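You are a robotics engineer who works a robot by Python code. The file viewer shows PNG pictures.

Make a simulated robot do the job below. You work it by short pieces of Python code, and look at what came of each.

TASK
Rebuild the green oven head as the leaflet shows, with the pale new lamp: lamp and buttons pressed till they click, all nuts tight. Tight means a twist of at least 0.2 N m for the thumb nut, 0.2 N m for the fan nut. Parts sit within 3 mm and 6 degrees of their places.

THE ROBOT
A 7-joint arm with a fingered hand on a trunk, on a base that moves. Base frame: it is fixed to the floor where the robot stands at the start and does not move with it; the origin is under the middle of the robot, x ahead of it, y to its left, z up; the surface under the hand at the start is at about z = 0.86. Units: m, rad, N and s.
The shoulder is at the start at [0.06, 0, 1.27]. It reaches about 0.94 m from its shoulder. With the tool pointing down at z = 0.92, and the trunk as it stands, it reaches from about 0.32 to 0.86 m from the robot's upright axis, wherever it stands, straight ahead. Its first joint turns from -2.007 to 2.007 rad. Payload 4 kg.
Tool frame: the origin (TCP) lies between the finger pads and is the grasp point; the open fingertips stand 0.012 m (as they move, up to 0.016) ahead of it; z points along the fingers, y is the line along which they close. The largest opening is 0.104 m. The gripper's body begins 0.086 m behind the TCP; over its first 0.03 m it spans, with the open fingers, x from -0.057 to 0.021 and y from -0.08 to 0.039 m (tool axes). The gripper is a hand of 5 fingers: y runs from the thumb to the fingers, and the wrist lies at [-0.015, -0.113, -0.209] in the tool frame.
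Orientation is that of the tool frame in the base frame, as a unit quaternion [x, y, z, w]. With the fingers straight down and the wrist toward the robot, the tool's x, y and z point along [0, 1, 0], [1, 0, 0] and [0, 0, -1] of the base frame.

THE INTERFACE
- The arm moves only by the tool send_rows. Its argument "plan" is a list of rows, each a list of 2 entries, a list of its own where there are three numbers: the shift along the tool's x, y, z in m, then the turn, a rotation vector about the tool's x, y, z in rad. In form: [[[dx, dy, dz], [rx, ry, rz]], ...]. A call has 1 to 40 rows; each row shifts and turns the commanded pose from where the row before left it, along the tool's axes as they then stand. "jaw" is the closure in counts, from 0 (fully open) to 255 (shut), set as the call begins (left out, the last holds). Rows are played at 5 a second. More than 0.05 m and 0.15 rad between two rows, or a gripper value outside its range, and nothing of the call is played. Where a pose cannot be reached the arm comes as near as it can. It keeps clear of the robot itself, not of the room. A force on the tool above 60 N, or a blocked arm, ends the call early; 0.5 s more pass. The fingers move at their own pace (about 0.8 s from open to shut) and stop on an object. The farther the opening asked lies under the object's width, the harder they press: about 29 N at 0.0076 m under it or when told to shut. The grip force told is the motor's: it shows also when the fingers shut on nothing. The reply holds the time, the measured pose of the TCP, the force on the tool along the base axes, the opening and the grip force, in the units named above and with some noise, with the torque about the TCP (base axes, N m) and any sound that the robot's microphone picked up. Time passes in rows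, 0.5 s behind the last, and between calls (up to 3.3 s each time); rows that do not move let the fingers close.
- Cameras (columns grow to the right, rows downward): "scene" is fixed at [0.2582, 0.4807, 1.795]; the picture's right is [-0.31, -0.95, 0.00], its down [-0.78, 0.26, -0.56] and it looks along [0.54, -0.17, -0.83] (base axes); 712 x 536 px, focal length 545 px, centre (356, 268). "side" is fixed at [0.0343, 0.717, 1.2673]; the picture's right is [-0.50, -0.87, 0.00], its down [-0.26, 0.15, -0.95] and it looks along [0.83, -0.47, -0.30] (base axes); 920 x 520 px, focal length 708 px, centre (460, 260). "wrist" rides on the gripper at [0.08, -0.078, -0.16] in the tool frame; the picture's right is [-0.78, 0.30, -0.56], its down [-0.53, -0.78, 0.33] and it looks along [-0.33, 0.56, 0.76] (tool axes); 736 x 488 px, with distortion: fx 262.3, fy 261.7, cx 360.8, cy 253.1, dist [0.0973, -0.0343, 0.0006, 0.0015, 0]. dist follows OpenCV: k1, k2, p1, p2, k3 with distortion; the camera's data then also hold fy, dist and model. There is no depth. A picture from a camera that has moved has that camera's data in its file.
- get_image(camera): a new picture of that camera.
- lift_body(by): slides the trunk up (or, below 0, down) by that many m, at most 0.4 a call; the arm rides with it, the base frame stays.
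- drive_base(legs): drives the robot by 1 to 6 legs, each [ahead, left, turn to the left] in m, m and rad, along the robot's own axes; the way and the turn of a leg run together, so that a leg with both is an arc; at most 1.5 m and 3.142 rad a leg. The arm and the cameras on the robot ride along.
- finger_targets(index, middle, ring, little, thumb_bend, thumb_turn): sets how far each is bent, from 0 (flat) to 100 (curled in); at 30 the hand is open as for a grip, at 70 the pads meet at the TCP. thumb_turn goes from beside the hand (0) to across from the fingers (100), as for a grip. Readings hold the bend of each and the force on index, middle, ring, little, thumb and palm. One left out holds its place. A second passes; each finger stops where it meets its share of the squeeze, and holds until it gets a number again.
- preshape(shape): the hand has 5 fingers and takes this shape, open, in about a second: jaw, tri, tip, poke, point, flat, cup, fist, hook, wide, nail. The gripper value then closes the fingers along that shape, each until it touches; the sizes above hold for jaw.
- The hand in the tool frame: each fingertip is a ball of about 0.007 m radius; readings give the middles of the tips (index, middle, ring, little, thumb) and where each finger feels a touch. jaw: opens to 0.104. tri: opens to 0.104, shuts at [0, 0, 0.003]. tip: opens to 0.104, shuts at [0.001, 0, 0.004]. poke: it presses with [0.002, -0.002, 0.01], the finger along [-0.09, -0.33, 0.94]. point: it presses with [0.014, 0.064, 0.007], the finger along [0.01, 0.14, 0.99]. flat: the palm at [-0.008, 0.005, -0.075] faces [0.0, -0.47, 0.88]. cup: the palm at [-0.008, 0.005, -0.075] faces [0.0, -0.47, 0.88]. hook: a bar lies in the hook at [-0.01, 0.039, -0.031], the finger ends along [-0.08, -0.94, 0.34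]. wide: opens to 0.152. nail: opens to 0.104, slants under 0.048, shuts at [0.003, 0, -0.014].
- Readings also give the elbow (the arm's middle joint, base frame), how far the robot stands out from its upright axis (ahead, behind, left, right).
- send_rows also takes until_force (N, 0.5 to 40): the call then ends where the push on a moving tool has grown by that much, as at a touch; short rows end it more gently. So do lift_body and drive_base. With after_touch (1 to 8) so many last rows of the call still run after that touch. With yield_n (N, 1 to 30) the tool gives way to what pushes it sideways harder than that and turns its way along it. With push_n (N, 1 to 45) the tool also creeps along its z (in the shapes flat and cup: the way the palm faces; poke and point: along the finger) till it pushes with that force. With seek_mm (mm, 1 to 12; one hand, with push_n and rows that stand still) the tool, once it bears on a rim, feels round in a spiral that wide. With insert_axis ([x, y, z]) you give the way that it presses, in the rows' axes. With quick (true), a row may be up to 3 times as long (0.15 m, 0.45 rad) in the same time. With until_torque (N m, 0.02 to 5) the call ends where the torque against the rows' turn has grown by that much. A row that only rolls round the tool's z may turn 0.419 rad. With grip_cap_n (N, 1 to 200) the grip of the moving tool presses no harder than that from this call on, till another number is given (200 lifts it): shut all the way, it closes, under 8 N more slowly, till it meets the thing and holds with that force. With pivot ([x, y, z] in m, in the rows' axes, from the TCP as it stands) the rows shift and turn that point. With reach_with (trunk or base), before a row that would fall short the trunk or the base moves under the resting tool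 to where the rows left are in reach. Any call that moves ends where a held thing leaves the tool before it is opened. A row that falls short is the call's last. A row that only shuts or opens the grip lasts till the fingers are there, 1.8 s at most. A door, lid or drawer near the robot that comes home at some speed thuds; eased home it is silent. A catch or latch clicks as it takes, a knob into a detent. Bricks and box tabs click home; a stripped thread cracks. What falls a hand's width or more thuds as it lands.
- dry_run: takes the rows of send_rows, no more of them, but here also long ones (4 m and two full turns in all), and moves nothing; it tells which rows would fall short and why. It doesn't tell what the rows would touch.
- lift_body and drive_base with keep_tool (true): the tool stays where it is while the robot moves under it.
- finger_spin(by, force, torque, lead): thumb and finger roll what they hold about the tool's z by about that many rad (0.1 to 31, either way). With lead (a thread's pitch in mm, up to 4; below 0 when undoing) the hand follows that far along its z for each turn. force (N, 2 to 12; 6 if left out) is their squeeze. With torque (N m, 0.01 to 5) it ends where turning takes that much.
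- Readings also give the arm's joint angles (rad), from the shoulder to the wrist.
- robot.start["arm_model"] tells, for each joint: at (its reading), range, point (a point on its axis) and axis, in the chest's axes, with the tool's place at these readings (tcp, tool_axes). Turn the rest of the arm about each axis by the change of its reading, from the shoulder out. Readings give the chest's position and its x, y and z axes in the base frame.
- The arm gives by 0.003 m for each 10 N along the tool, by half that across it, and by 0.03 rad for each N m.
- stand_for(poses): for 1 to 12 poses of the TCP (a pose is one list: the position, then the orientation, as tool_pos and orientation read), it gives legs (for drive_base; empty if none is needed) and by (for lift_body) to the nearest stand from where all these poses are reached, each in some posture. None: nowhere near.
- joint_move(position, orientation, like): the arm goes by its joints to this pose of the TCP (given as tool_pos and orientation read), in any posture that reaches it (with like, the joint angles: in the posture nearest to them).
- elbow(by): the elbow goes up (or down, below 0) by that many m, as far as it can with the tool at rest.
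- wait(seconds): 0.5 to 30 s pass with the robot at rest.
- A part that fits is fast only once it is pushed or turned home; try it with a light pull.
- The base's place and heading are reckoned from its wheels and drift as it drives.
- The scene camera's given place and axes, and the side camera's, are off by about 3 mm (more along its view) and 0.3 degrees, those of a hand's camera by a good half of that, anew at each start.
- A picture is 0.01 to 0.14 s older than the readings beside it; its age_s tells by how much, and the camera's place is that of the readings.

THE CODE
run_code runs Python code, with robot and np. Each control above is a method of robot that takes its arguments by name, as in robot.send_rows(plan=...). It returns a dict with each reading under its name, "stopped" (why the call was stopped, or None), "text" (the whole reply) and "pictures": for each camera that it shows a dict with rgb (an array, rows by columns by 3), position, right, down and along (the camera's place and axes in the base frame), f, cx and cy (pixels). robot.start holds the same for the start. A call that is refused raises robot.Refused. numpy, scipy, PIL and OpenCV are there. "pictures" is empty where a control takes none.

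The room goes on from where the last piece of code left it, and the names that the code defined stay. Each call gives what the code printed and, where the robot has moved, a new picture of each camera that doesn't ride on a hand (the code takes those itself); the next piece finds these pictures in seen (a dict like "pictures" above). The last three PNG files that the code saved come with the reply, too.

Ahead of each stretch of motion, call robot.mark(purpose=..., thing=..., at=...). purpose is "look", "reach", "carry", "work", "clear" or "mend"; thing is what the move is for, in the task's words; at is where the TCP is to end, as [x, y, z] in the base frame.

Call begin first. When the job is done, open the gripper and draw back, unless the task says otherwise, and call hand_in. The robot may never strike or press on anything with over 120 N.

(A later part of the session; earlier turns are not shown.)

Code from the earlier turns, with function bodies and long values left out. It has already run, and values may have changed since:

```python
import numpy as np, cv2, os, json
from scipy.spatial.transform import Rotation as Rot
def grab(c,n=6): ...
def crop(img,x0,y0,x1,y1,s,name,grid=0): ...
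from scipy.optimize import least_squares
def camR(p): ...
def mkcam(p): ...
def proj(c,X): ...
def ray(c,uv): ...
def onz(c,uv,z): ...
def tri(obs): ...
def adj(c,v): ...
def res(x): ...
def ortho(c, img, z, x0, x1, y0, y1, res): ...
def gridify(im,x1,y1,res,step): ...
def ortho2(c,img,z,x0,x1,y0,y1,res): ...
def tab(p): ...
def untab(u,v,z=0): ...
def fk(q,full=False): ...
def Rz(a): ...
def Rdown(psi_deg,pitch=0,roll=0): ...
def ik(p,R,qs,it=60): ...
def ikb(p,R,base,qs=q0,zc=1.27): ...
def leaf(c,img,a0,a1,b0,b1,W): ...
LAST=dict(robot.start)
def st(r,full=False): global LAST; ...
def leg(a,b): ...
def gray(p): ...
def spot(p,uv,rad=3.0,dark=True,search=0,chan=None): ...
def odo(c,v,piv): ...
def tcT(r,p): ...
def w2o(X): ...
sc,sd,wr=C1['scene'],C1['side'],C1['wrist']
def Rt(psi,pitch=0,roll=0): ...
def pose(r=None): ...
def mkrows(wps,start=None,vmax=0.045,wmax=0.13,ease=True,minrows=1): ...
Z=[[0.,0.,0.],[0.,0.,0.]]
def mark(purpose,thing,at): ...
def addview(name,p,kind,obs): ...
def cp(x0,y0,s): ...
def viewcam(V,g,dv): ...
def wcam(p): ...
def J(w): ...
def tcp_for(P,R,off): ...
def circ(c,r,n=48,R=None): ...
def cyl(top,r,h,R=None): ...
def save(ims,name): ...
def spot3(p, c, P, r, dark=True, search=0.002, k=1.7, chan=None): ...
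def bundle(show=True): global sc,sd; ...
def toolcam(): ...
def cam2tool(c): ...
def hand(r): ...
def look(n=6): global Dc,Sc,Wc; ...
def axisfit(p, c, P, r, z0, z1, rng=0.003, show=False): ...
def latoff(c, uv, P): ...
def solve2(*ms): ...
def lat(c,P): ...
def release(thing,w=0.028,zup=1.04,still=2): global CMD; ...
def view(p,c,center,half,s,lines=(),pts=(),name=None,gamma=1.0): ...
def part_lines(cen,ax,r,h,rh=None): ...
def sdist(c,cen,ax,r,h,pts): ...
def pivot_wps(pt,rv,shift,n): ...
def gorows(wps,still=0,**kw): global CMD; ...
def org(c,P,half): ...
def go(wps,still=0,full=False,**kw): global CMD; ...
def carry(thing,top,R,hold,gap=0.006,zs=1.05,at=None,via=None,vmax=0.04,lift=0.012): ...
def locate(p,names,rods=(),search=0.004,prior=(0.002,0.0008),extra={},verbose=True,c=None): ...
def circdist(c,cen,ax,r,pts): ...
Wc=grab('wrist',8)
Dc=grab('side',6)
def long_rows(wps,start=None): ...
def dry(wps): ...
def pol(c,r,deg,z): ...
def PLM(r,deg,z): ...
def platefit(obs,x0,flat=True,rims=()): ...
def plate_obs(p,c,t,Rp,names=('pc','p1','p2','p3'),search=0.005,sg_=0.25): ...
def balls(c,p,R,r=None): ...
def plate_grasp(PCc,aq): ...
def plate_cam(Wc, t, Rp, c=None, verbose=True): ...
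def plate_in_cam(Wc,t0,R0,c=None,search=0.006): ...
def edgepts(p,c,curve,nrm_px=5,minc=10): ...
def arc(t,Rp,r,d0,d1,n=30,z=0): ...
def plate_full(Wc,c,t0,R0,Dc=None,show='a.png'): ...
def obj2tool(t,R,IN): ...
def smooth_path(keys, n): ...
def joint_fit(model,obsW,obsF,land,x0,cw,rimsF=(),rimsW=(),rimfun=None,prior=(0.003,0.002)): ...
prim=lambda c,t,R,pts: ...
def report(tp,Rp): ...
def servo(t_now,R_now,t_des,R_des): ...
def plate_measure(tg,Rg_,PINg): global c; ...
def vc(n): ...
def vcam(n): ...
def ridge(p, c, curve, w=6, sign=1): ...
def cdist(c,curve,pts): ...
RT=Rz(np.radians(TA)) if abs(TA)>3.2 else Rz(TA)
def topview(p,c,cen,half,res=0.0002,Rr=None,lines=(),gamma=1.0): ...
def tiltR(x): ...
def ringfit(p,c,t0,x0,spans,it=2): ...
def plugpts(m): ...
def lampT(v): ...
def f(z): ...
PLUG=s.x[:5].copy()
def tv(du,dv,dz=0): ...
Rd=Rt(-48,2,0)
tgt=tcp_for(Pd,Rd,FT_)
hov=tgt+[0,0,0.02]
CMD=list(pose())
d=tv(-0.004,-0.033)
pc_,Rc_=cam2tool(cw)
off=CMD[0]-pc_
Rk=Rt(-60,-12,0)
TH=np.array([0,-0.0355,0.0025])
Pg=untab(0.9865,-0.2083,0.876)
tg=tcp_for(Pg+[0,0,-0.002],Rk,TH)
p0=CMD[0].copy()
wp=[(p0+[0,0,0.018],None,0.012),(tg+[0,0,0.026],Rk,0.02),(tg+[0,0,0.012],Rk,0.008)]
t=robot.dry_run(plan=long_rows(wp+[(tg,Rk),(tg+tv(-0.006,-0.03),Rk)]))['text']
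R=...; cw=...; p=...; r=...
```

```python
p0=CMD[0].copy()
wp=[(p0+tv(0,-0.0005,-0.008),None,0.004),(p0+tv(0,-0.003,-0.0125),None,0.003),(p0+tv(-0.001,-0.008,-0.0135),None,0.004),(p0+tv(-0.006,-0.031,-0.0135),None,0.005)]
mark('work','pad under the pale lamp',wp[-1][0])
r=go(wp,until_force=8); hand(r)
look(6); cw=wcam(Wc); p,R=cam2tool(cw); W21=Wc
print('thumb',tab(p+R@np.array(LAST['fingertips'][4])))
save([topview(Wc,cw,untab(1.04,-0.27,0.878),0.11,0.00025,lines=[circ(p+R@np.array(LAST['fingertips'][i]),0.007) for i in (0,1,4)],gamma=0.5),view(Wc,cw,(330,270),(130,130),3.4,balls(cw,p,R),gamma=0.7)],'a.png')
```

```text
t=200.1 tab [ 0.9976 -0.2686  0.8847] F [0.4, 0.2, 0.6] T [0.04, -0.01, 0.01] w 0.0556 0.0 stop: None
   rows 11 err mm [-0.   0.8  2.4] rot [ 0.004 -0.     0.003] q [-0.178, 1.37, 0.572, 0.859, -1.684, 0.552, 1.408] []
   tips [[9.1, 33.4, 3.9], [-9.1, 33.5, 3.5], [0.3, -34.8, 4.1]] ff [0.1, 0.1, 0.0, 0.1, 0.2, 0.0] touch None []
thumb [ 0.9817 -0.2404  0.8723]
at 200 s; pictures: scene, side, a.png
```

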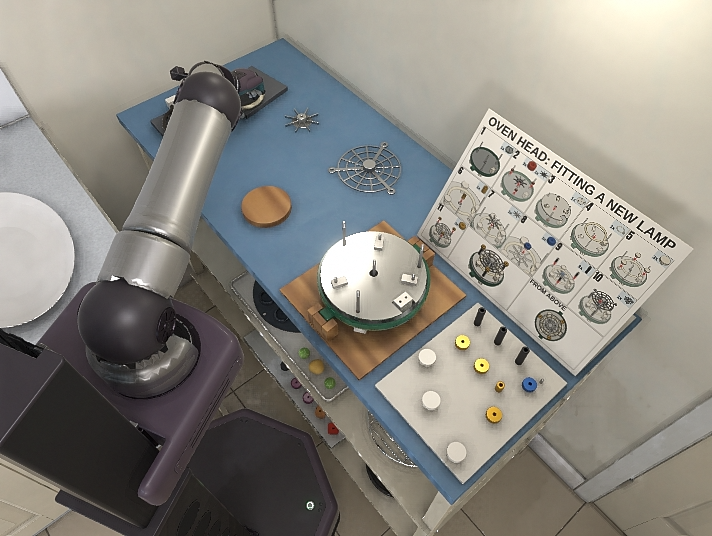

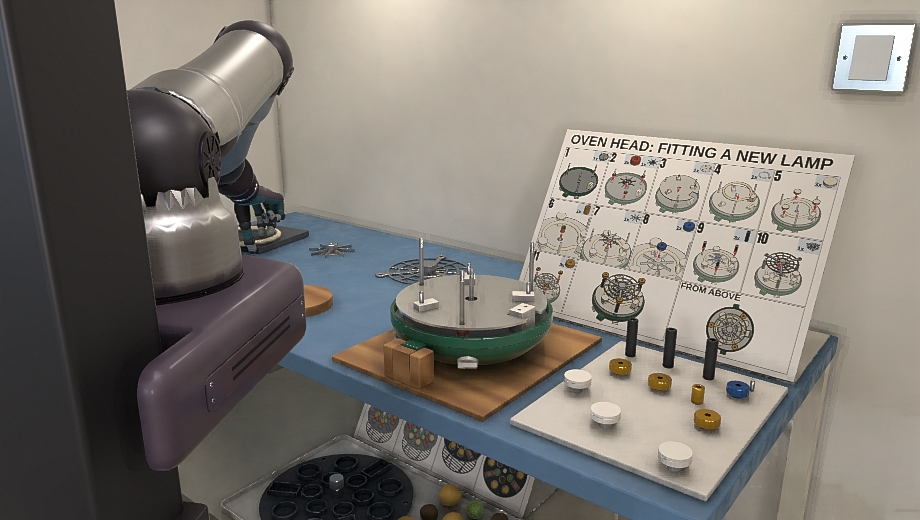

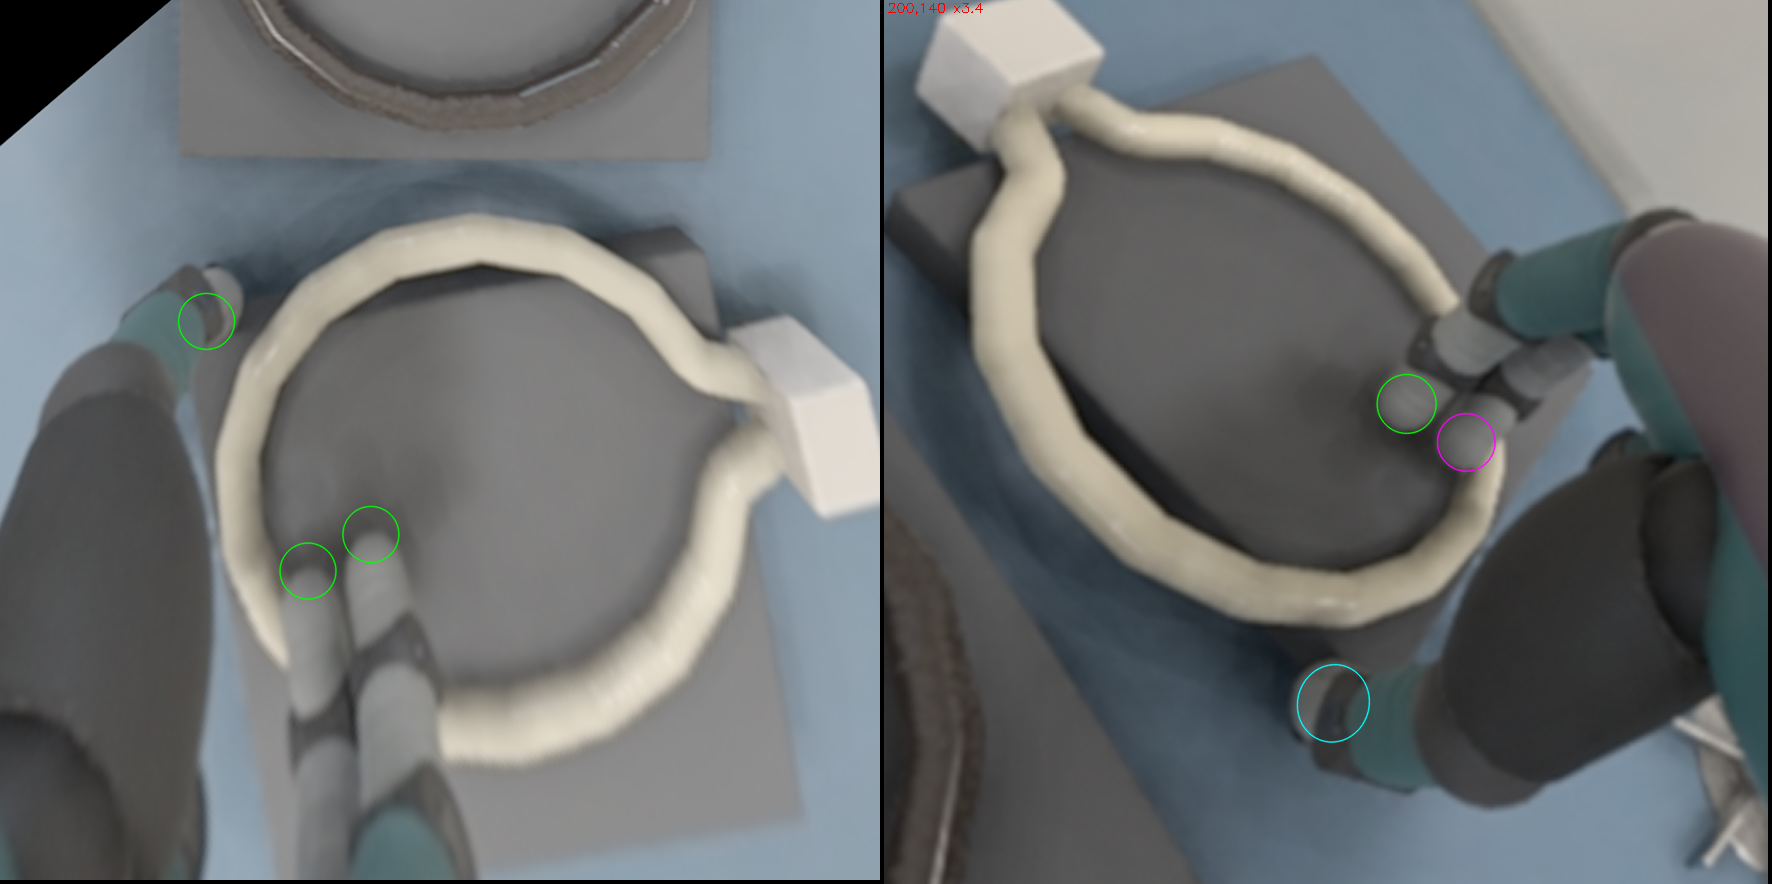

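```python
VA=np.radians(14.4+20.7*np.arange(17)); VERT=0.0611*np.c_[np.cos(VA),np.sin(VA),0*VA]
def lampcurve(t,R,d0,d1,n):
    a=np.radians(np.linspace(d0,d1,n)); P=np.c_[np.interp(a,VA,VERT[:,0]),np.interp(a,VA,VERT[:,1]),0*a]; return t+P@R.T
def lampT(v): return v[:3],Rot.from_rotvec([v[4],v[5],0]).as_matrix()@Rz(v[3])@RT
PP=plugpts(PLUG)
def seg(t,R,a,b,n=8,m=0.2): return t+(PP[a]+np.linspace(m,1-m,n)[:,None]*(PP[b]-PP[a]))@R.T
def ldist(c,A,B,pts):
    a,b=proj(c,A),proj(c,B); cv=np.linspace(0,1,60)[:,None]; return cdist(c,A+(cv*1.4-0.2)*(B-A),pts)
def lamplines(t,R):
    E=[('tol','tor'),('tor','tir'),('tir','til'),('til','tol'),('bol','bor'),('bor','bir'),('bir','bil'),('bil','bol'),('tol','bol'),('tor','bor'),('tir','bir'),('til','bil')]
    return [lampcurve(t,R,14.4,345.6,17)]+[t+np.array([PP[a],PP[b]])@R.T for a,b in E]
def lampfit(obs,v0,flat=False,it=3,corners=(),verbose=True):
    # obs: (picture, camera, ring spans, plug edges)
    v=np.array(v0,float)
    for k in range(it):
        t,R=lampT(v); data=[]
        for p,c,spans,edges in obs:
            rp=[ridge(p,c,lampcurve(t,R,a,b,n),w)[0].reshape(-1,2) for a,b,n,w in spans]
            ep=[(a,b,edgepts(p,c,seg(t,R,a,b),4 if k==0 else 2.5,6)) for a,b in edges] if (k>0 or not corners) else []
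            data.append((c,np.vstack(rp) if rp else np.zeros((0,2)),ep))
        def f(v):
            t,R=lampT(v); o=[]
            for c,rp,ep in data:
                if len(rp): o.append(cdist(c,lampcurve(t,R,14.4,345.6,1000),rp)/1.0)
                o+=[ldist(c,t+R@PP[a],t+R@PP[b],q)/0.6 for a,b,q in ep if len(q)]
            o+=[(proj(c,t+R@PP[n])-uv)/0.5 for c,n,uv in corners]
            if flat: o.append(v[4:]/0.001)
            return np.concatenate(o)
        s=least_squares(f,v,x_scale=[1e-3]*3+[1e-2]*3,loss='soft_l1'); v=s.x
    if verbose: print('   lamp',tab(v[:3]),'yaw,tilt',np.round(np.degrees(v[3:]),2),'rms',round(float(np.std(s.fun)),2),'n',len(s.fun))
    return v
fz=cp(200,140,3.4)
cor=[(cw,'til',fz(1015-884,85)),(cw,'tir',fz(1104-884,53)),(cw,'bol',fz(916-884,90))]
vL=lampfit([(Wc,cw,[(25,175,60,17),(290,335,20,11)],[('tol','tor'),('tor','tir'),('tol','bol'),('bol','bil')])],np.r_[untab(1.048,-0.279,0.881),np.radians(13),0,0],flat=True,corners=cor)
t,RL=lampT(vL)
save([view(Wc,cw,(320,240),(120,130),3.8,lamplines(t,RL),gamma=0.7),topview(Wc,cw,t*[1,1,0]+[0,0,t[2]-0.005],0.1,0.0002,lines=[lampcurve(t,RL,14.4,345.6,17)],gamma=0.5)],'a.png')
```

```text
lamp [ 1.0495 -0.2793  0.8802] yaw,tilt [13.66 -0.03 -0.  ] rms 0.45 n 120
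at 200 s; pictures: a.png
```

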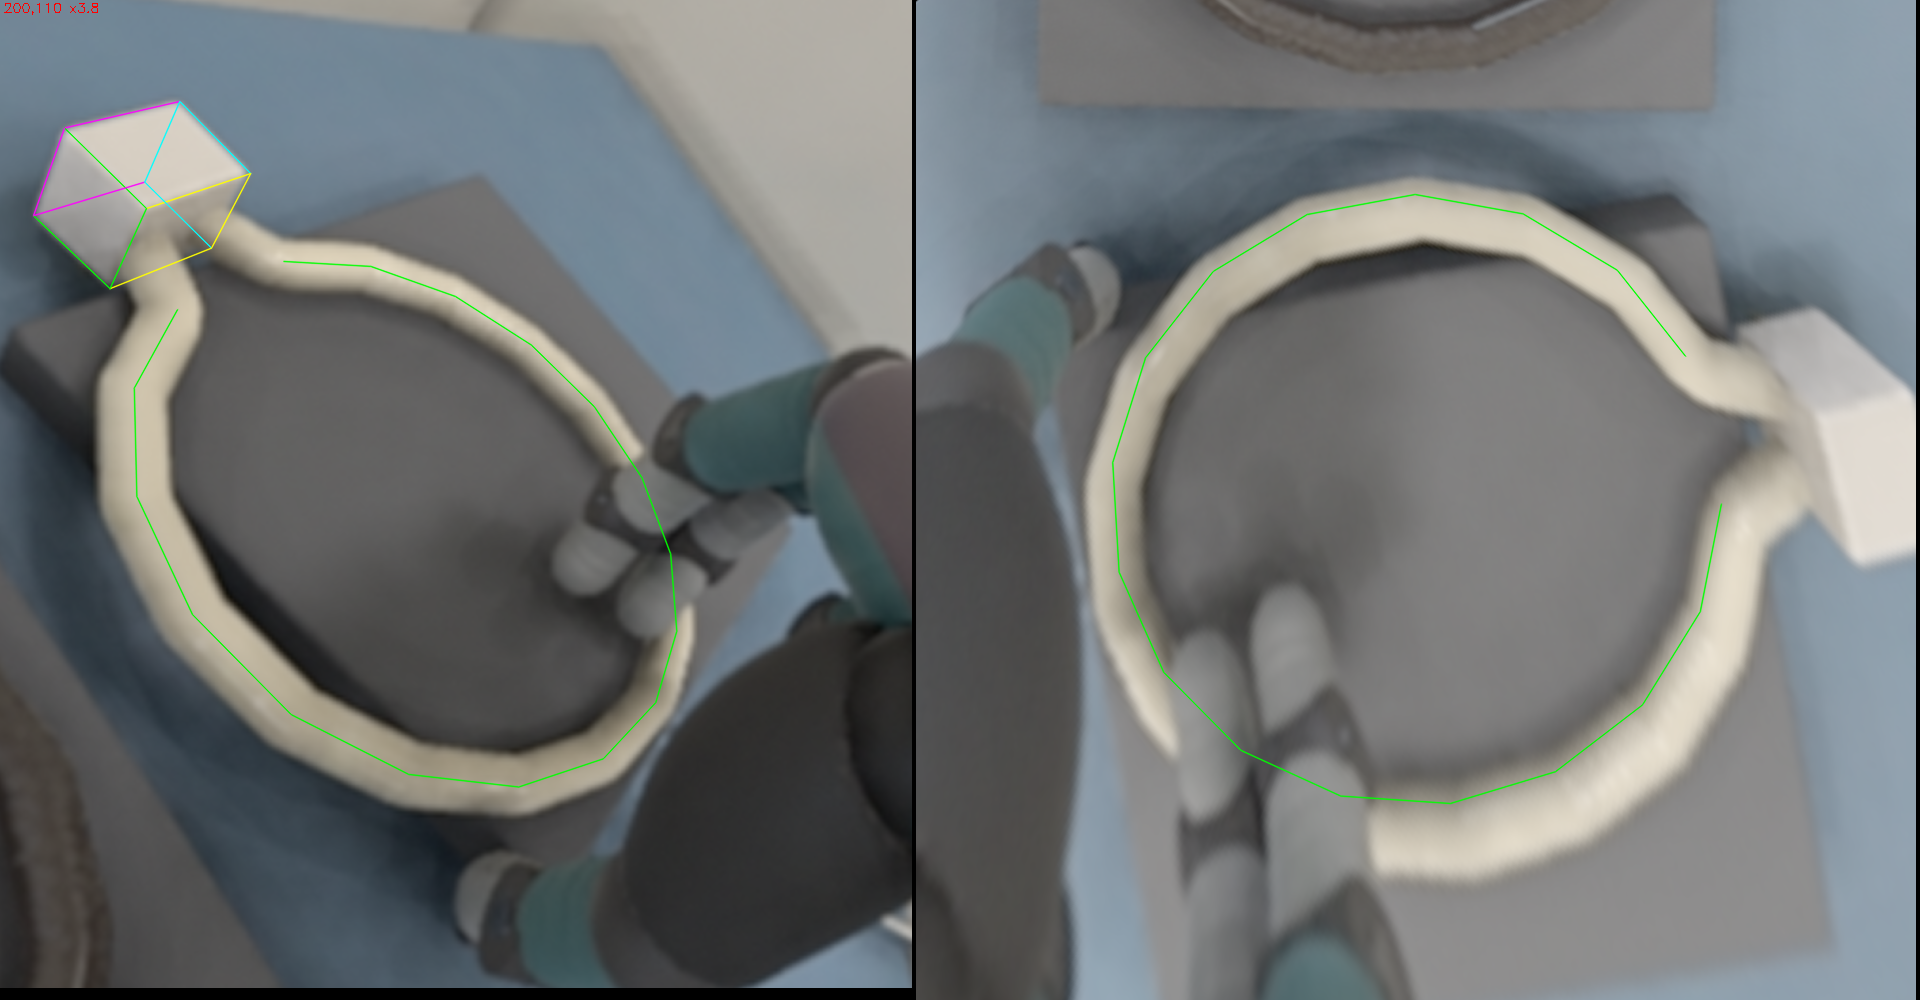

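```python
p0=CMD[0].copy()
Cn=t+tv(0.0005,-0.0055); yawL=15.8; al=107.5+yawL
Rg=Rt(al-180,-2,0); G=pol(Cn,0.0601,al,0.881); PT_=np.array([0,-0.0005,0.0035])
hov=tcp_for(G+[0,0,0.018],Rg,PT_)
wp=[(p0+tv(-0.001,-0.008),None,0.004),(p0+tv(-0.001,-0.006,0.008),None,0.008),(p0+tv(0.004,0.004,0.021),None,0.012),(hov,Rg,0.02)]
mark('reach','pale new lamp',tcp_for(G,Rg,PT_))
r=go(wp,still=1); hand(r)
look(6); cw=wcam(Wc); p,R=cam2tool(cw); W22=Wc
vL=lampfit([(Wc,cw,[(25,165,60,17),(290,335,20,11)],[('tol','tor'),('tor','tir'),('tol','bol'),('bol','bil')])],np.r_[Cn,np.radians(yawL),0,0],flat=True,it=4)
t,RL=lampT(vL)
save([view(Wc,cw,(345,240),(120,130),3.8,lamplines(t,RL)+balls(cw,p,R),gamma=0.7),topview(Wc,cw,t*[1,1,0]+[0,0,t[2]-0.005],0.1,0.0002,lines=[lampcurve(t,RL,14.4,345.6,17)],gamma=0.5)],'a.png')
```

```text
t=202.3 tab [ 1.0174 -0.2347  0.9032] F [-0.2, -0.1, 0.2] T [0.05, 0.03, 0.02] w 0.0549 0.1 stop: None
   rows 8 err mm [0.1 0.2 0.7] rot [ 0.001  0.001 -0.002] q [-0.197, 1.396, 0.754, 0.719, -1.381, 0.719, 0.956] []
   tips [[9.1, 33.4, 3.9], [-9.1, 33.5, 3.5], [0.3, -34.8, 4.1]] ff [0.0, 0.0, 0.0, 0.1, 0.0, 0.1] touch None []
   lamp [ 1.0487 -0.283   0.8802] yaw,tilt [15.7  -0.01 -0.01] rms 0.37 n 102
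at 202 s; pictures: scene, side, a.png
```

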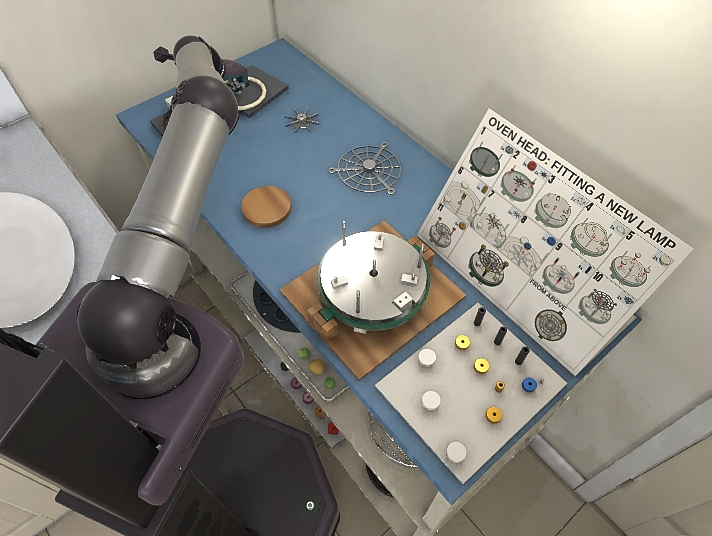

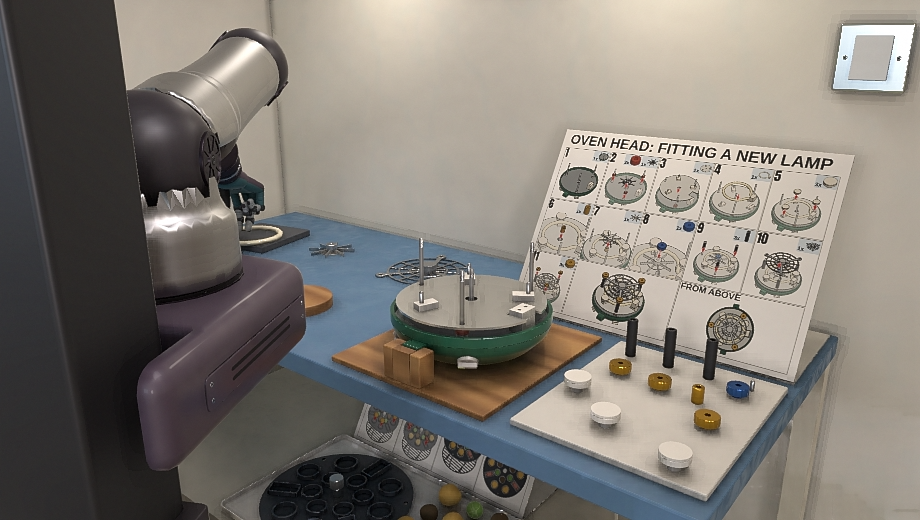

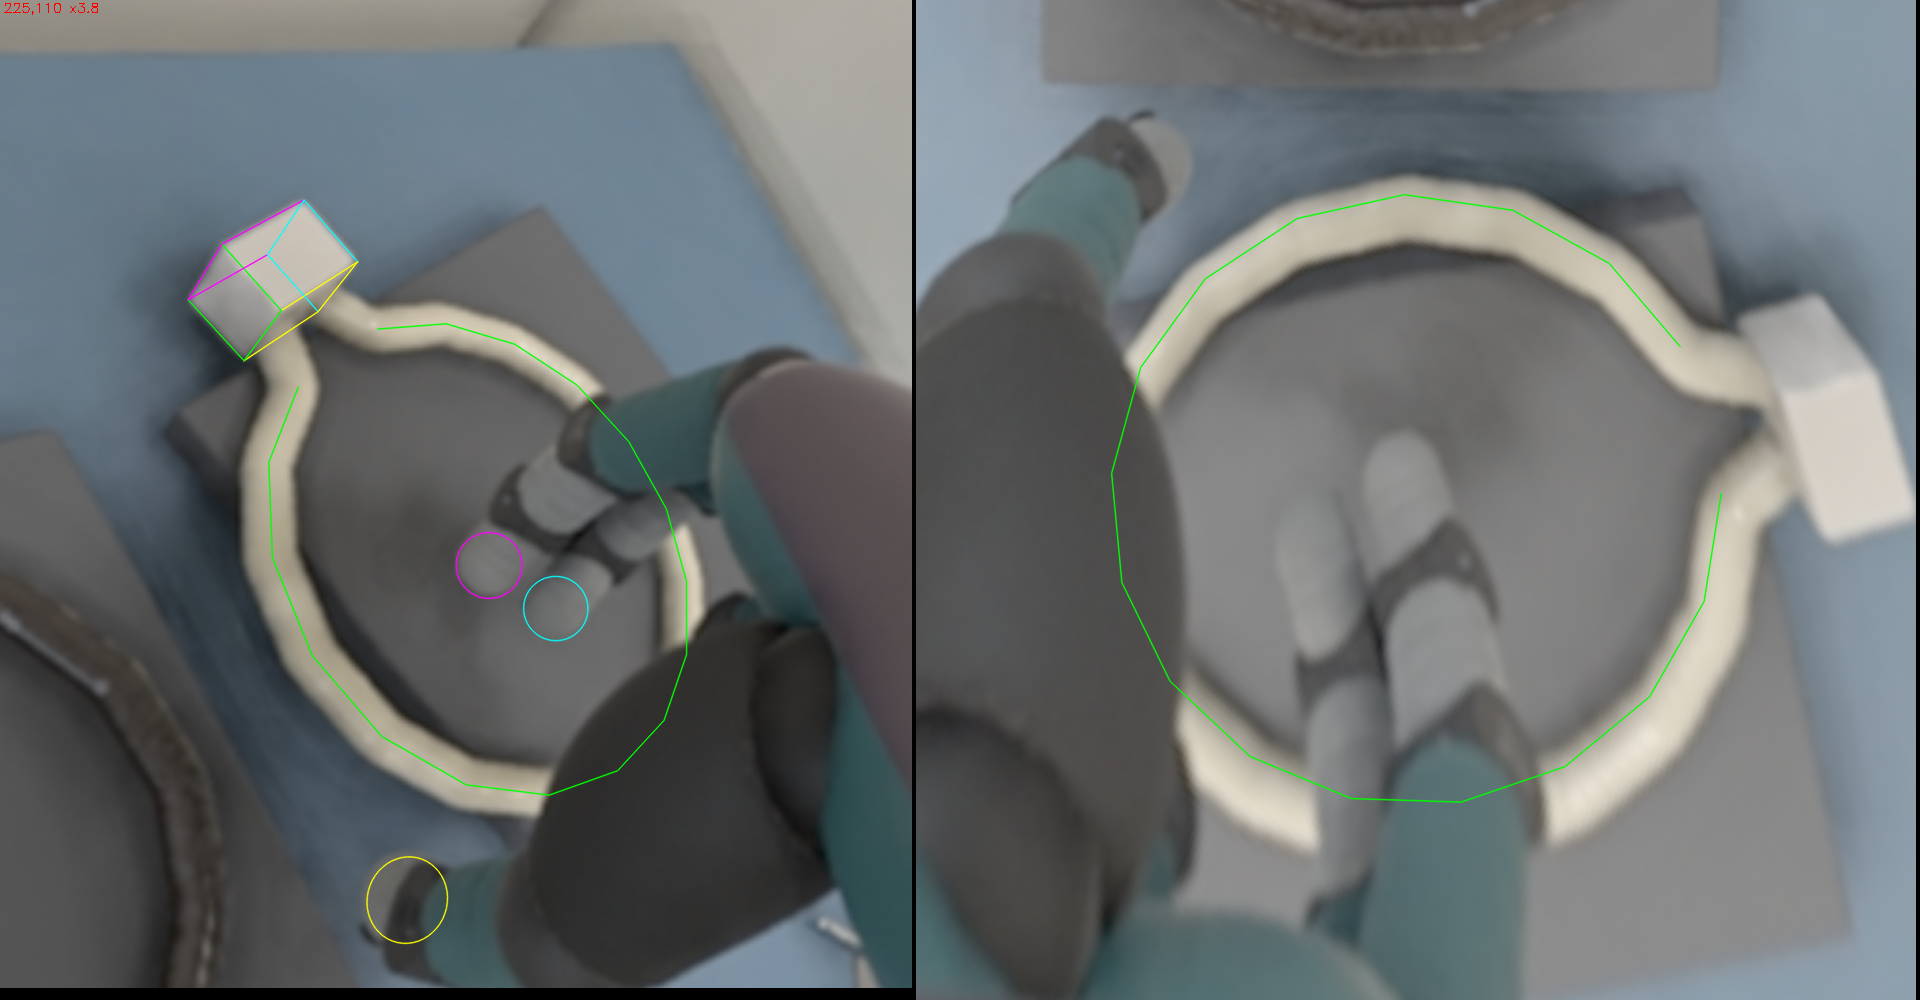

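```python
al=107.5+np.degrees(vL[3]); Rg=Rt(al-180,-2,0); G=pol(t,0.0601,al,t[2])
pc_,Rc_=cam2tool(cw); off=CMD[0]-pc_; print(off)
g0=tcp_for(G,Rg,PT_)+off
e=pol(np.zeros(3),1,101,0)
r=go([(g0+[0,0,0.010],Rg,0.005),(g0+[0,0,0.0045],Rg,0.003)],jaw=J(0.020),until_force=3); hand(r)
if not r['stopped']:
    p0=CMD[0].copy()
    r=go([(p0+e*0.0115,None,0.003),(p0+e*0.0125-[0,0,0.0052],None,0.002)],jaw=J(0.0135),until_force=3); hand(r)
look(6); cw=wcam(Wc); p,R=cam2tool(cw); W23=Wc
SP=[(25,92,36,18),(122,150,14,14),(295,335,18,11)]; ED=[('tol','tor'),('tor','tir'),('tol','bol'),('bol','bil')]
vL=lampfit([(Wc,cw,SP,ED)],np.r_[t+e*0.010,vL[3],0,0],flat=True,it=4)
t,RL=lampT(vL); GP=0.0601*np.array([np.cos(np.radians(107.5)),np.sin(np.radians(107.5)),0]); print('tube in tool',R.T@(t+RL@GP-p))
save([view(Wc,cw,(345,230),(120,130),3.8,lamplines(t,RL)+balls(cw,p,R),gamma=0.7),topview(Wc,cw,t*[1,1,0]+[0,0,t[2]-0.005],0.1,0.0002,lines=[lampcurve(t,RL,14.4,345.6,17)],gamma=0.5)],'a.png')
```

```text
[-0.0009 -0.0014 -0.0013]
t=203.9 tab [ 1.0142 -0.2347  0.887 ] F [0.2, 0.0, 0.2] T [0.01, 0.0, -0.01] w 0.0197 0.0 stop: None
   rows 5 err mm [-0.1 -0.9  0.1] rot [-0.002 -0.003  0.   ] q [-0.199, 1.414, 0.731, 0.724, -1.391, 0.693, 0.983] []
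   tips [[7.8, 17.7, 3.9], [-9.0, 16.8, 3.5], [-0.2, -18.2, 3.3]] ff [0.0, 0.0, 0.1, 0.0, 0.0, 0.0] touch None []
t=206.1 tab [ 1.0103 -0.2215  0.8831] F [0.1, -0.3, 0.4] T [-0.02, 0.0, 0.01] w 0.0126 0.2 stop: None
   rows 8 err mm [-1.9 -0.6  1.4] rot [-0.002 -0.003  0.   ] q [-0.188, 1.391, 0.723, 0.801, -1.442, 0.684, 1.063] []
   tips [[8.6, 13.0, 3.9], [-8.8, 12.3, 2.4], [0.3, -11.2, 1.6]] ff [0.5, 0.4, 0.0, 0.1, 0.5, 0.0] touch [[0.011, 0.0073, 0.0048], [-0.0082, 0.0053, 0.0044], None, None, [-0.0001, -0.002, 0.0028]] []
   lamp [ 1.0411 -0.2757  0.8796] yaw,tilt [10.94 -0.01 -0.01] rms 0.37 n 86
tube in tool [0.0007 0.0008 0.0026]
at 206 s; pictures: scene, side, a.png
```

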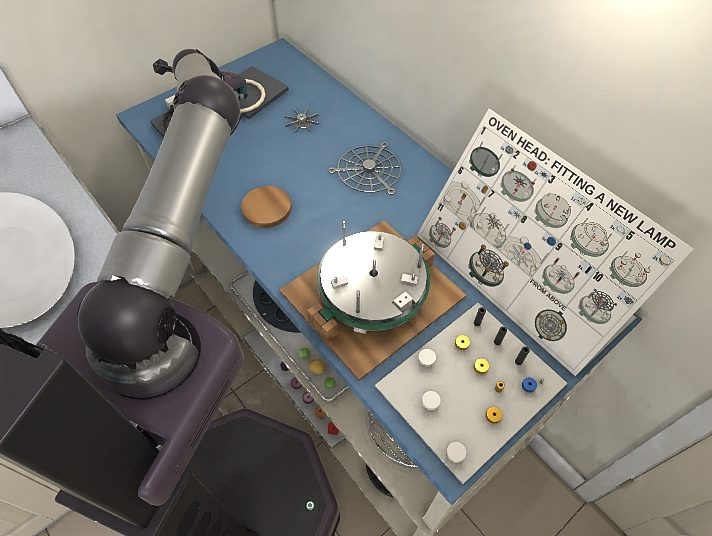

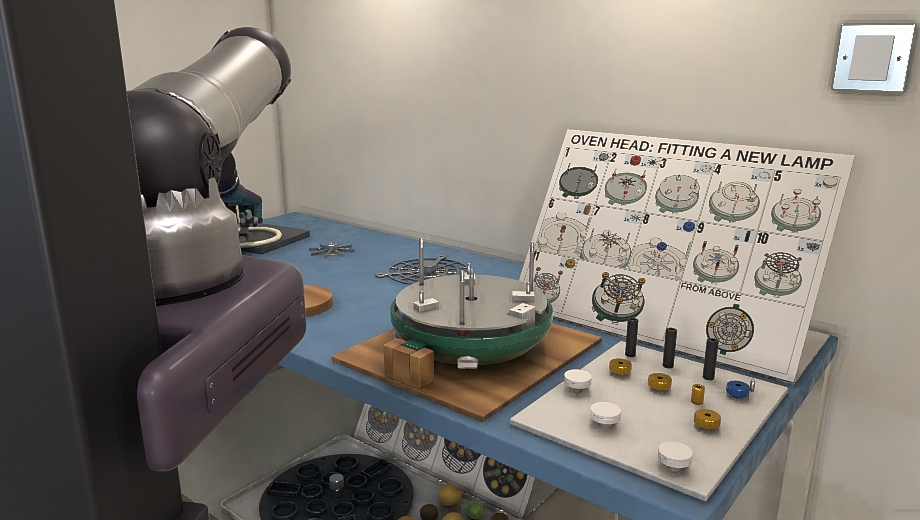

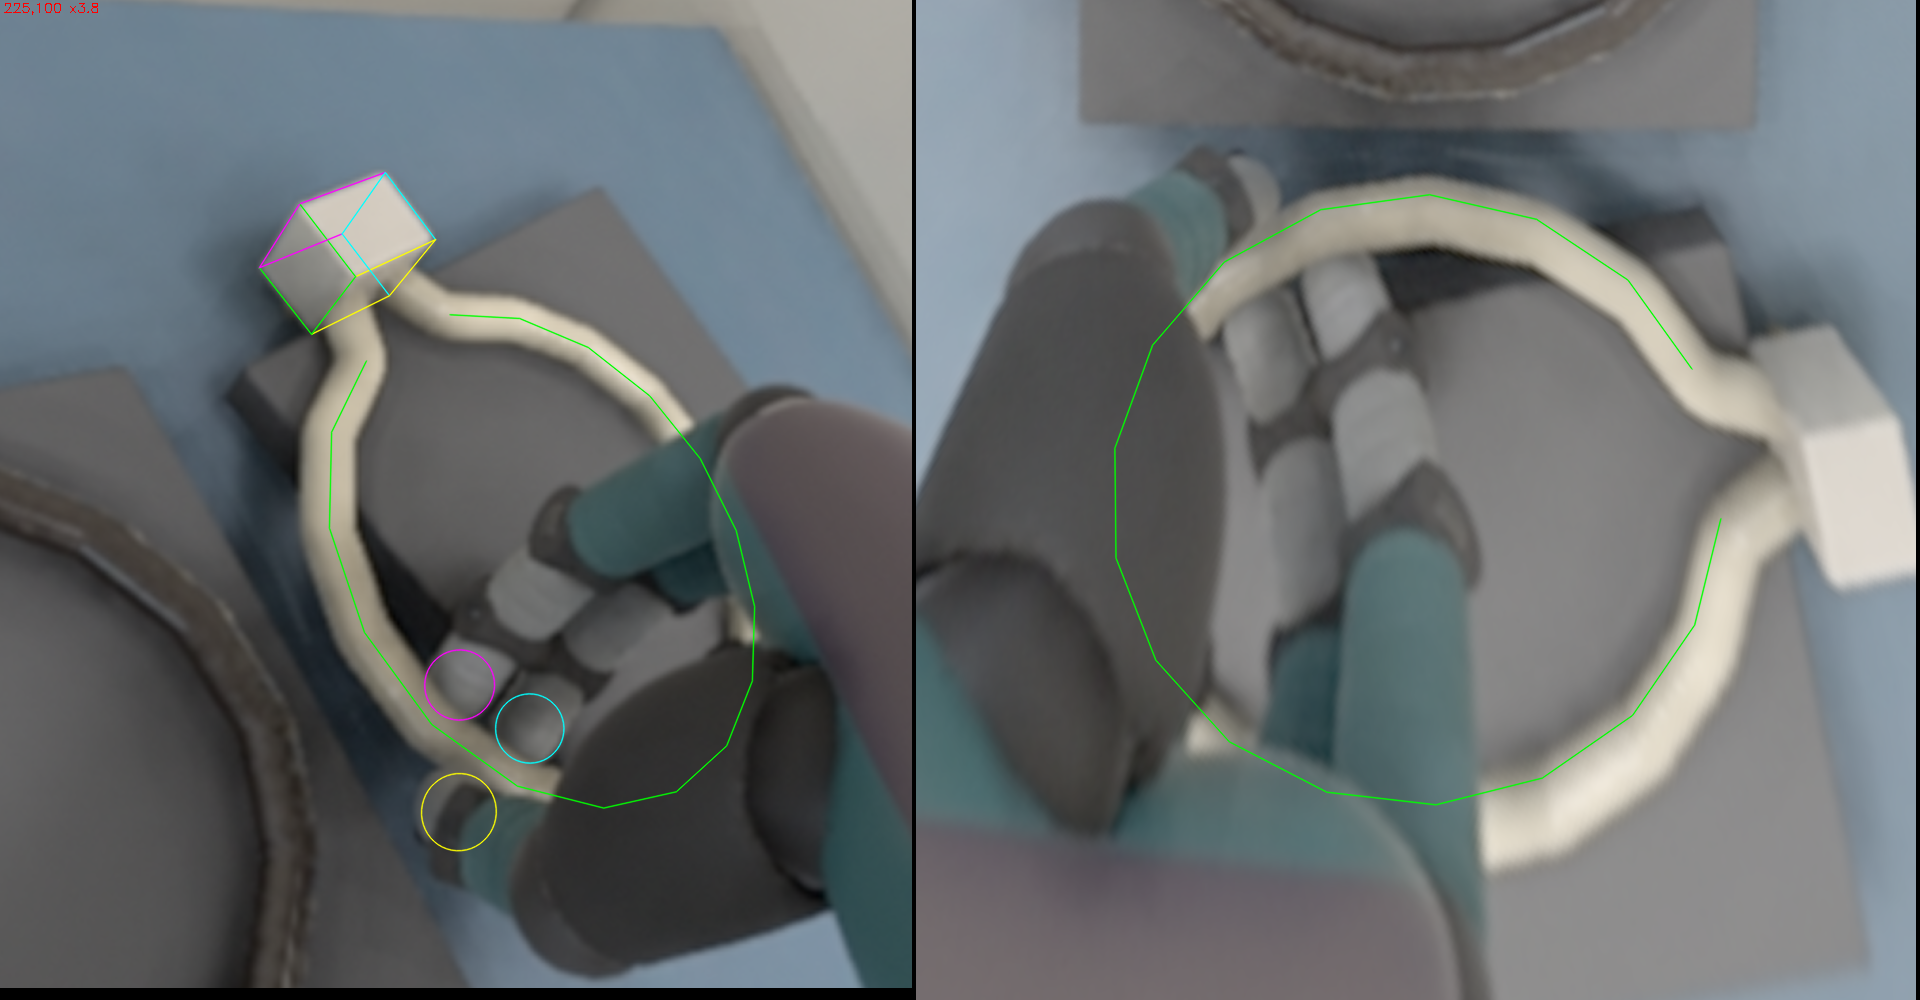

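```python
p0=CMD[0].copy()
r=gorows([(p0-[0,0,0.0008],None),(p0-[0,0,0.0016],None),(p0-[0,0,0.0023],None)],still=1); hand(r)
look(4); cw=wcam(Wc); p,R=cam2tool(cw)
vL=lampfit([(Wc,cw,SP,ED)],vL,flat=False,it=3); t,RL=lampT(vL); print('tube in tool',R.T@(t+RL@GP-p))
r=st(robot.send_rows(plan=[Z]*4,jaw=255,grip_cap_n=26)); hand(r)
look(6); cw=wcam(Wc); p,R=cam2tool(cw); W24=Wc
vL=lampfit([(Wc,cw,SP,ED)],vL,flat=False,it=4); t,RL=lampT(vL); print('tube in tool',R.T@(t+RL@GP-p))
save([view(Wc,cw,(345,230),(120,130),3.8,lamplines(t,RL)+balls(cw,p,R),gamma=0.7),view(Dc,sd,t+[0,0,0.02],(45,45),9)],'a.png')
```

```text
t=207.5 tab [ 1.0115 -0.2234  0.8788] F [1.1, -0.2, 0.8] T [0.01, 0.02, -0.01] w 0.0121 0.1 stop: None
   err mm [-0.1 -1.9 -0.6] rot [-0.002 -0.003  0.   ] q [-0.19, 1.396, 0.721, 0.794, -1.44, 0.681, 1.061] []
   tips [[8.6, 13.0, 3.9], [-8.8, 12.3, 2.4], [-0.5, -12.8, 3.7]] ff [0.1, 1.0, 0.0, 0.0, 0.0, 0.1] touch [None, [-0.0106, 0.0193, 0.0064], None, None, None] []
   lamp [ 1.0409 -0.2761  0.8781] yaw,tilt [10.9  -0.44 -0.76] rms 0.25 n 84
tube in tool [0.0003 0.0016 0.0025]
t=209.5 tab [ 1.0114 -0.2237  0.8788] F [0.3, -0.2, 0.6] T [-0.01, 0.03, 0.02] w 0.0 20.9 stop: None
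   tips [[9.3, 1.2, 2.5], [-10.4, -5.3, -2.5], [1.8, 11.9, -5.0]] ff [0.0, 0.0, 0.3, 0.0, 1.7, 0.0] touch [None, None, None, None, [0.0005, 0.0044, -0.0259]] []
   lamp [ 1.1001 -0.369   0.7915] yaw,tilt [ 29.01   9.69 -10.31] rms 1.36 n 79
tube in tool [-0.0188  0.1097  0.0983]
at 210 s; pictures: scene, side, a.png
```

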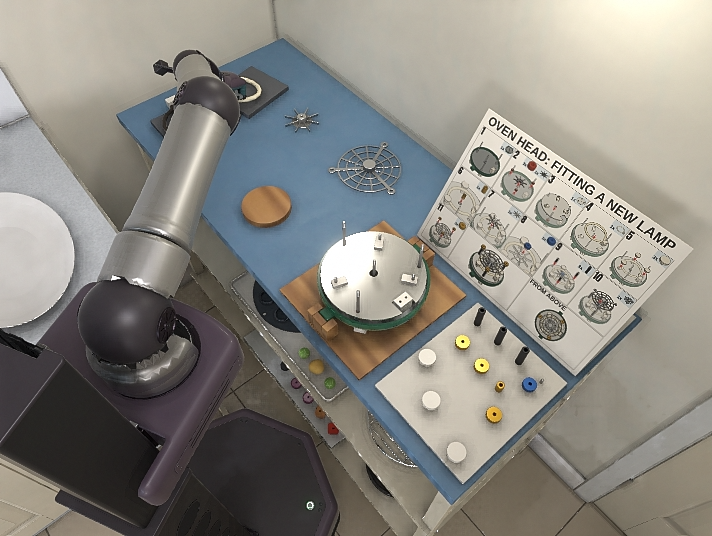

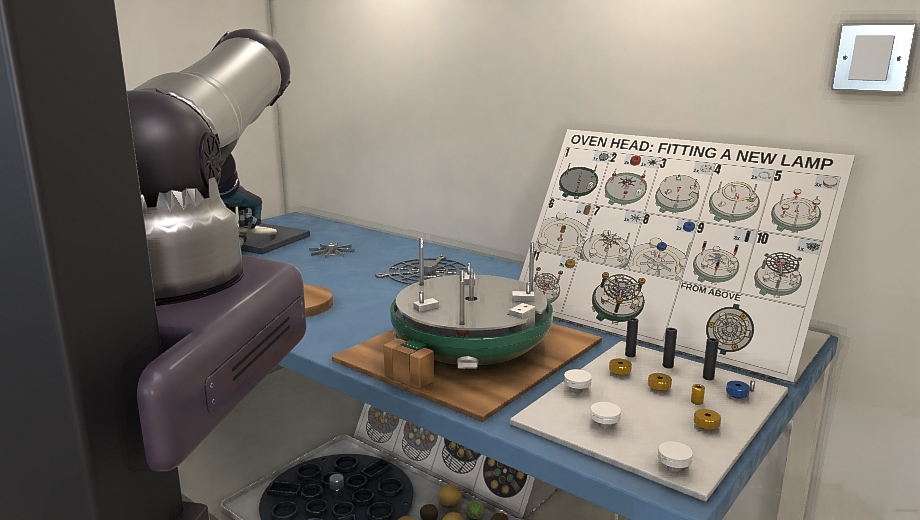

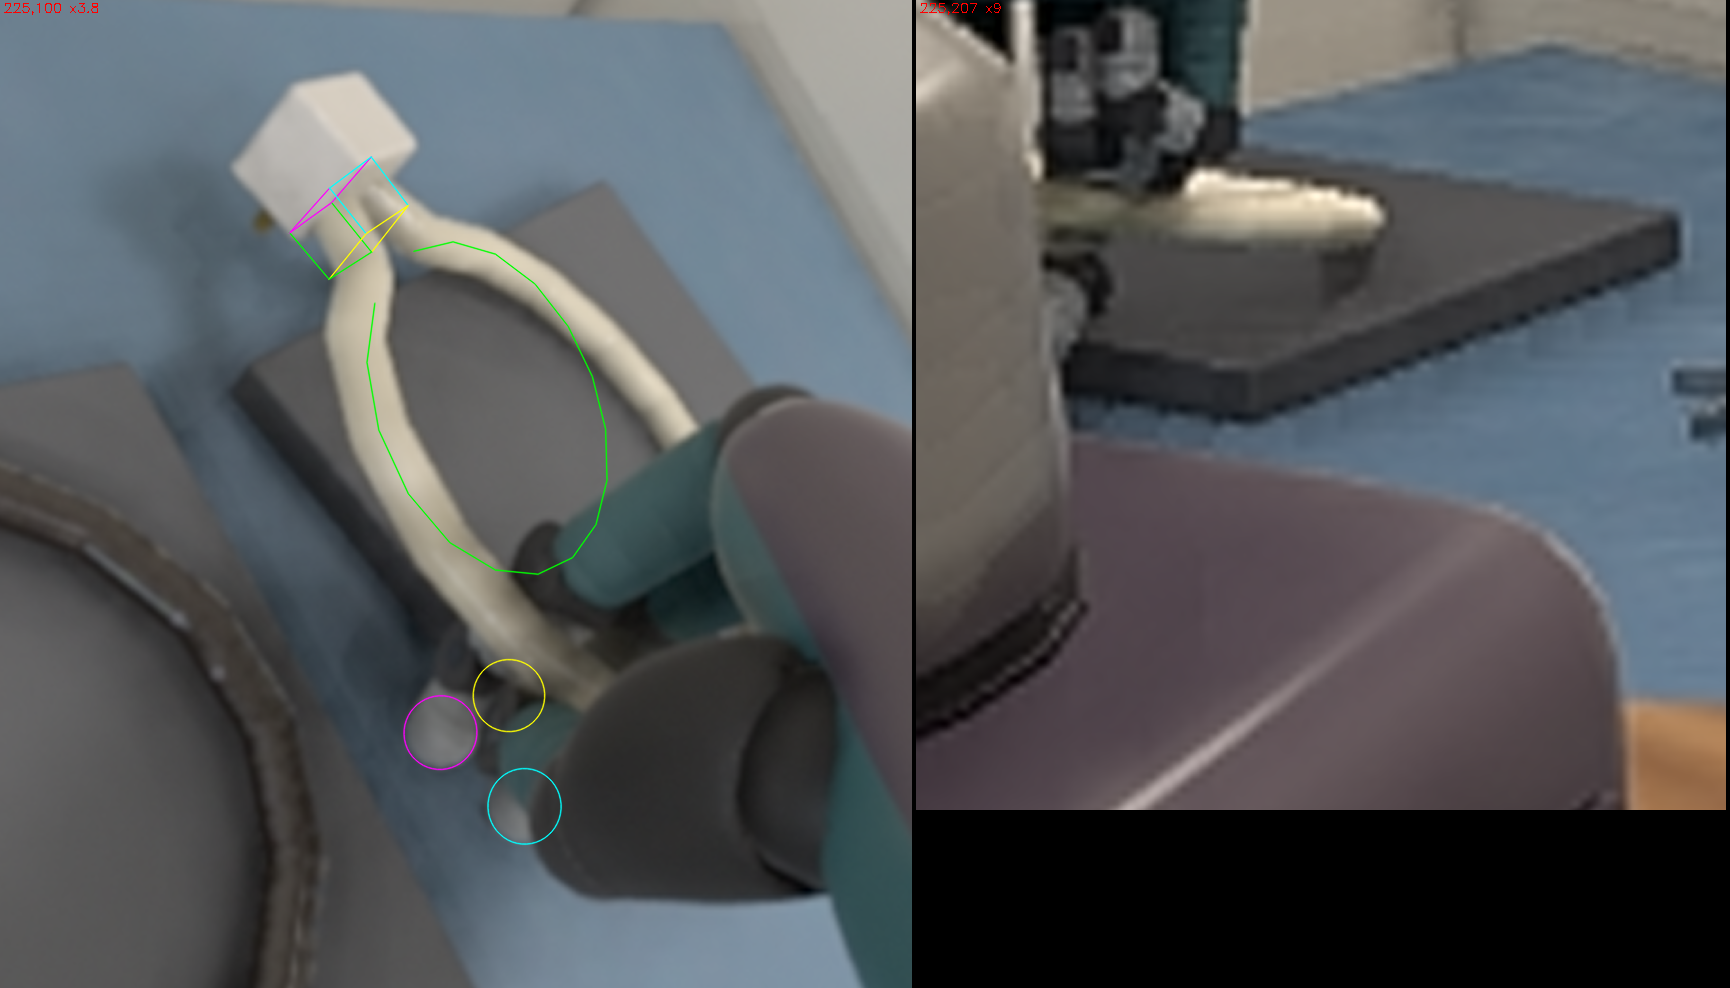

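```python
fz=cp(225,100,3.8)
cor=[(cw,'tol',fz(291,84)),(cw,'tor',fz(359,70)),(cw,'tir',fz(418,146)),(cw,'til',fz(352,172)),(cw,'bol',fz(230,168))]
ringpx=np.array([fz(*q) for q in [(360,330),(372,410),(405,490),(450,565),(510,630),(570,675),(500,255),(560,300),(620,365),(680,435)]])
def f(v):
    t,R_=lampT(v); return np.r_[np.concatenate([(proj(c,t+R_@PP[n])-uv)/0.5 for c,n,uv in cor]),cdist(cw,lampcurve(t,R_,14.4,345.6,1000),ringpx)]
s=least_squares(f,np.r_[untab(1.04,-0.27,0.9),0.19,0.2,0.15],x_scale=[1e-3]*3+[1e-2]*3,loss='soft_l1'); print(tab(s.x[:3]),np.degrees(s.x[3:]),np.round(s.fun,1))
vL=lampfit([(Wc,cw,[(28,92,36,18),(295,335,18,11)],ED)],s.x,it=3); t,RL=lampT(vL); print('tube in tool',R.T@(t+RL@GP-p))
cv_=lampcurve(t,RL,14.4,345.6,17); print(np.round([tab(q)[2] for q in cv_],4)); print('plug',tab(t+RL@np.array([0.0814,0,-0.0104])))
print(np.round((cv_-p)@R*1e3,1)[2:9])
save([view(Wc,cw,(345,230),(120,130),3.8,lamplines(t,RL),gamma=0.7),view(Sc,sc,t,(45,45),9,lamplines(t,RL)[:1])],'a.png')
r=robot.wait(seconds=1.0); st(r,True)
```

```text
[ 1.0543 -0.2759  0.8909] [18.1198 12.4413  6.745 ] [ 0.7  0.7 -0.4  0.7 -0.6 -0.1  4.  -1.9 -0.8  0.   1.1  0.  -0.4 -0.6  0.5  1.  -0.1  0.8  1.6 -0.4]
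   lamp [ 1.0526 -0.2737  0.894 ] yaw,tilt [16.62 12.46  8.1 ] rms 0.37 n 86
tube in tool [ 0.0049  0.0084 -0.0284]
[0.8994 0.9043 0.9078 0.9096 0.9093 0.9071 0.9032 0.8981 0.8925 0.8871 0.8826 0.8795 0.8784 0.8792 0.882  0.8863 0.8916]
plug [ 1.1301 -0.2481  0.886 ]
[[ 53.2  29.7 -27.2]
 [ 36.4  15.8 -29.5]
 [ 15.8   8.4 -29.5]
 [ -6.1   8.4 -27.3]
 [-26.3  15.9 -23.1]
 [-42.3  29.9 -17.5]
 [-51.9  48.6 -11.2]]
time: 210.5
tool_pos: [1.4133, 0.4428, 0.8788]
orientation: [0.886, 0.463, 0.009, 0.017]
ft_force: [-1.1, 0.4, -0.4]
mean force: [0.43, 0.13, 0.06]
wrist_torque: [0.01, 0.0, 0.0]
grip_width: 0.0
finger_force: 26.1
shape: tri
bend: [72.0, 75.0, 100.0, 100.0, 79.0, 100.0]
finger forces: [0.1, 0.0, 0.8, 0.0, 1.9, 0.1]
fingertips: [[0.0108, -0.001, 0.0012], [-0.0094, -0.0042, -0.0021], [-0.0256, -0.0041, -0.0665], [-0.0378, -0.0057, -0.0706], [0.0036, 0.0128, -0.0052]]
touch: [-, -, [-0.0262, 0.0189, -0.0293], -, [0.0041, 0.004, -0.0274]]
joint angles: [-0.19, 1.398, 0.721, 0.794, -1.44, 0.682, 1.061]
elbow: [0.9844, 0.4886, 1.2292]
trunk travel left (down, up): [-0.749, 0.241]
robot x, y, heading: [0.6341, 0.6925, -0.696]
stands out: [0.801, 0.276, 0.338, 0.276]
chest position: [0.6359, 0.6919, 1.1686]
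chest axes: [[0.7705, -0.6374, -0.0024], [0.6374, 0.7705, -0.0015], [0.0028, -0.0004, 1.0]]
at 211 s; pictures: scene, side, a.png
```

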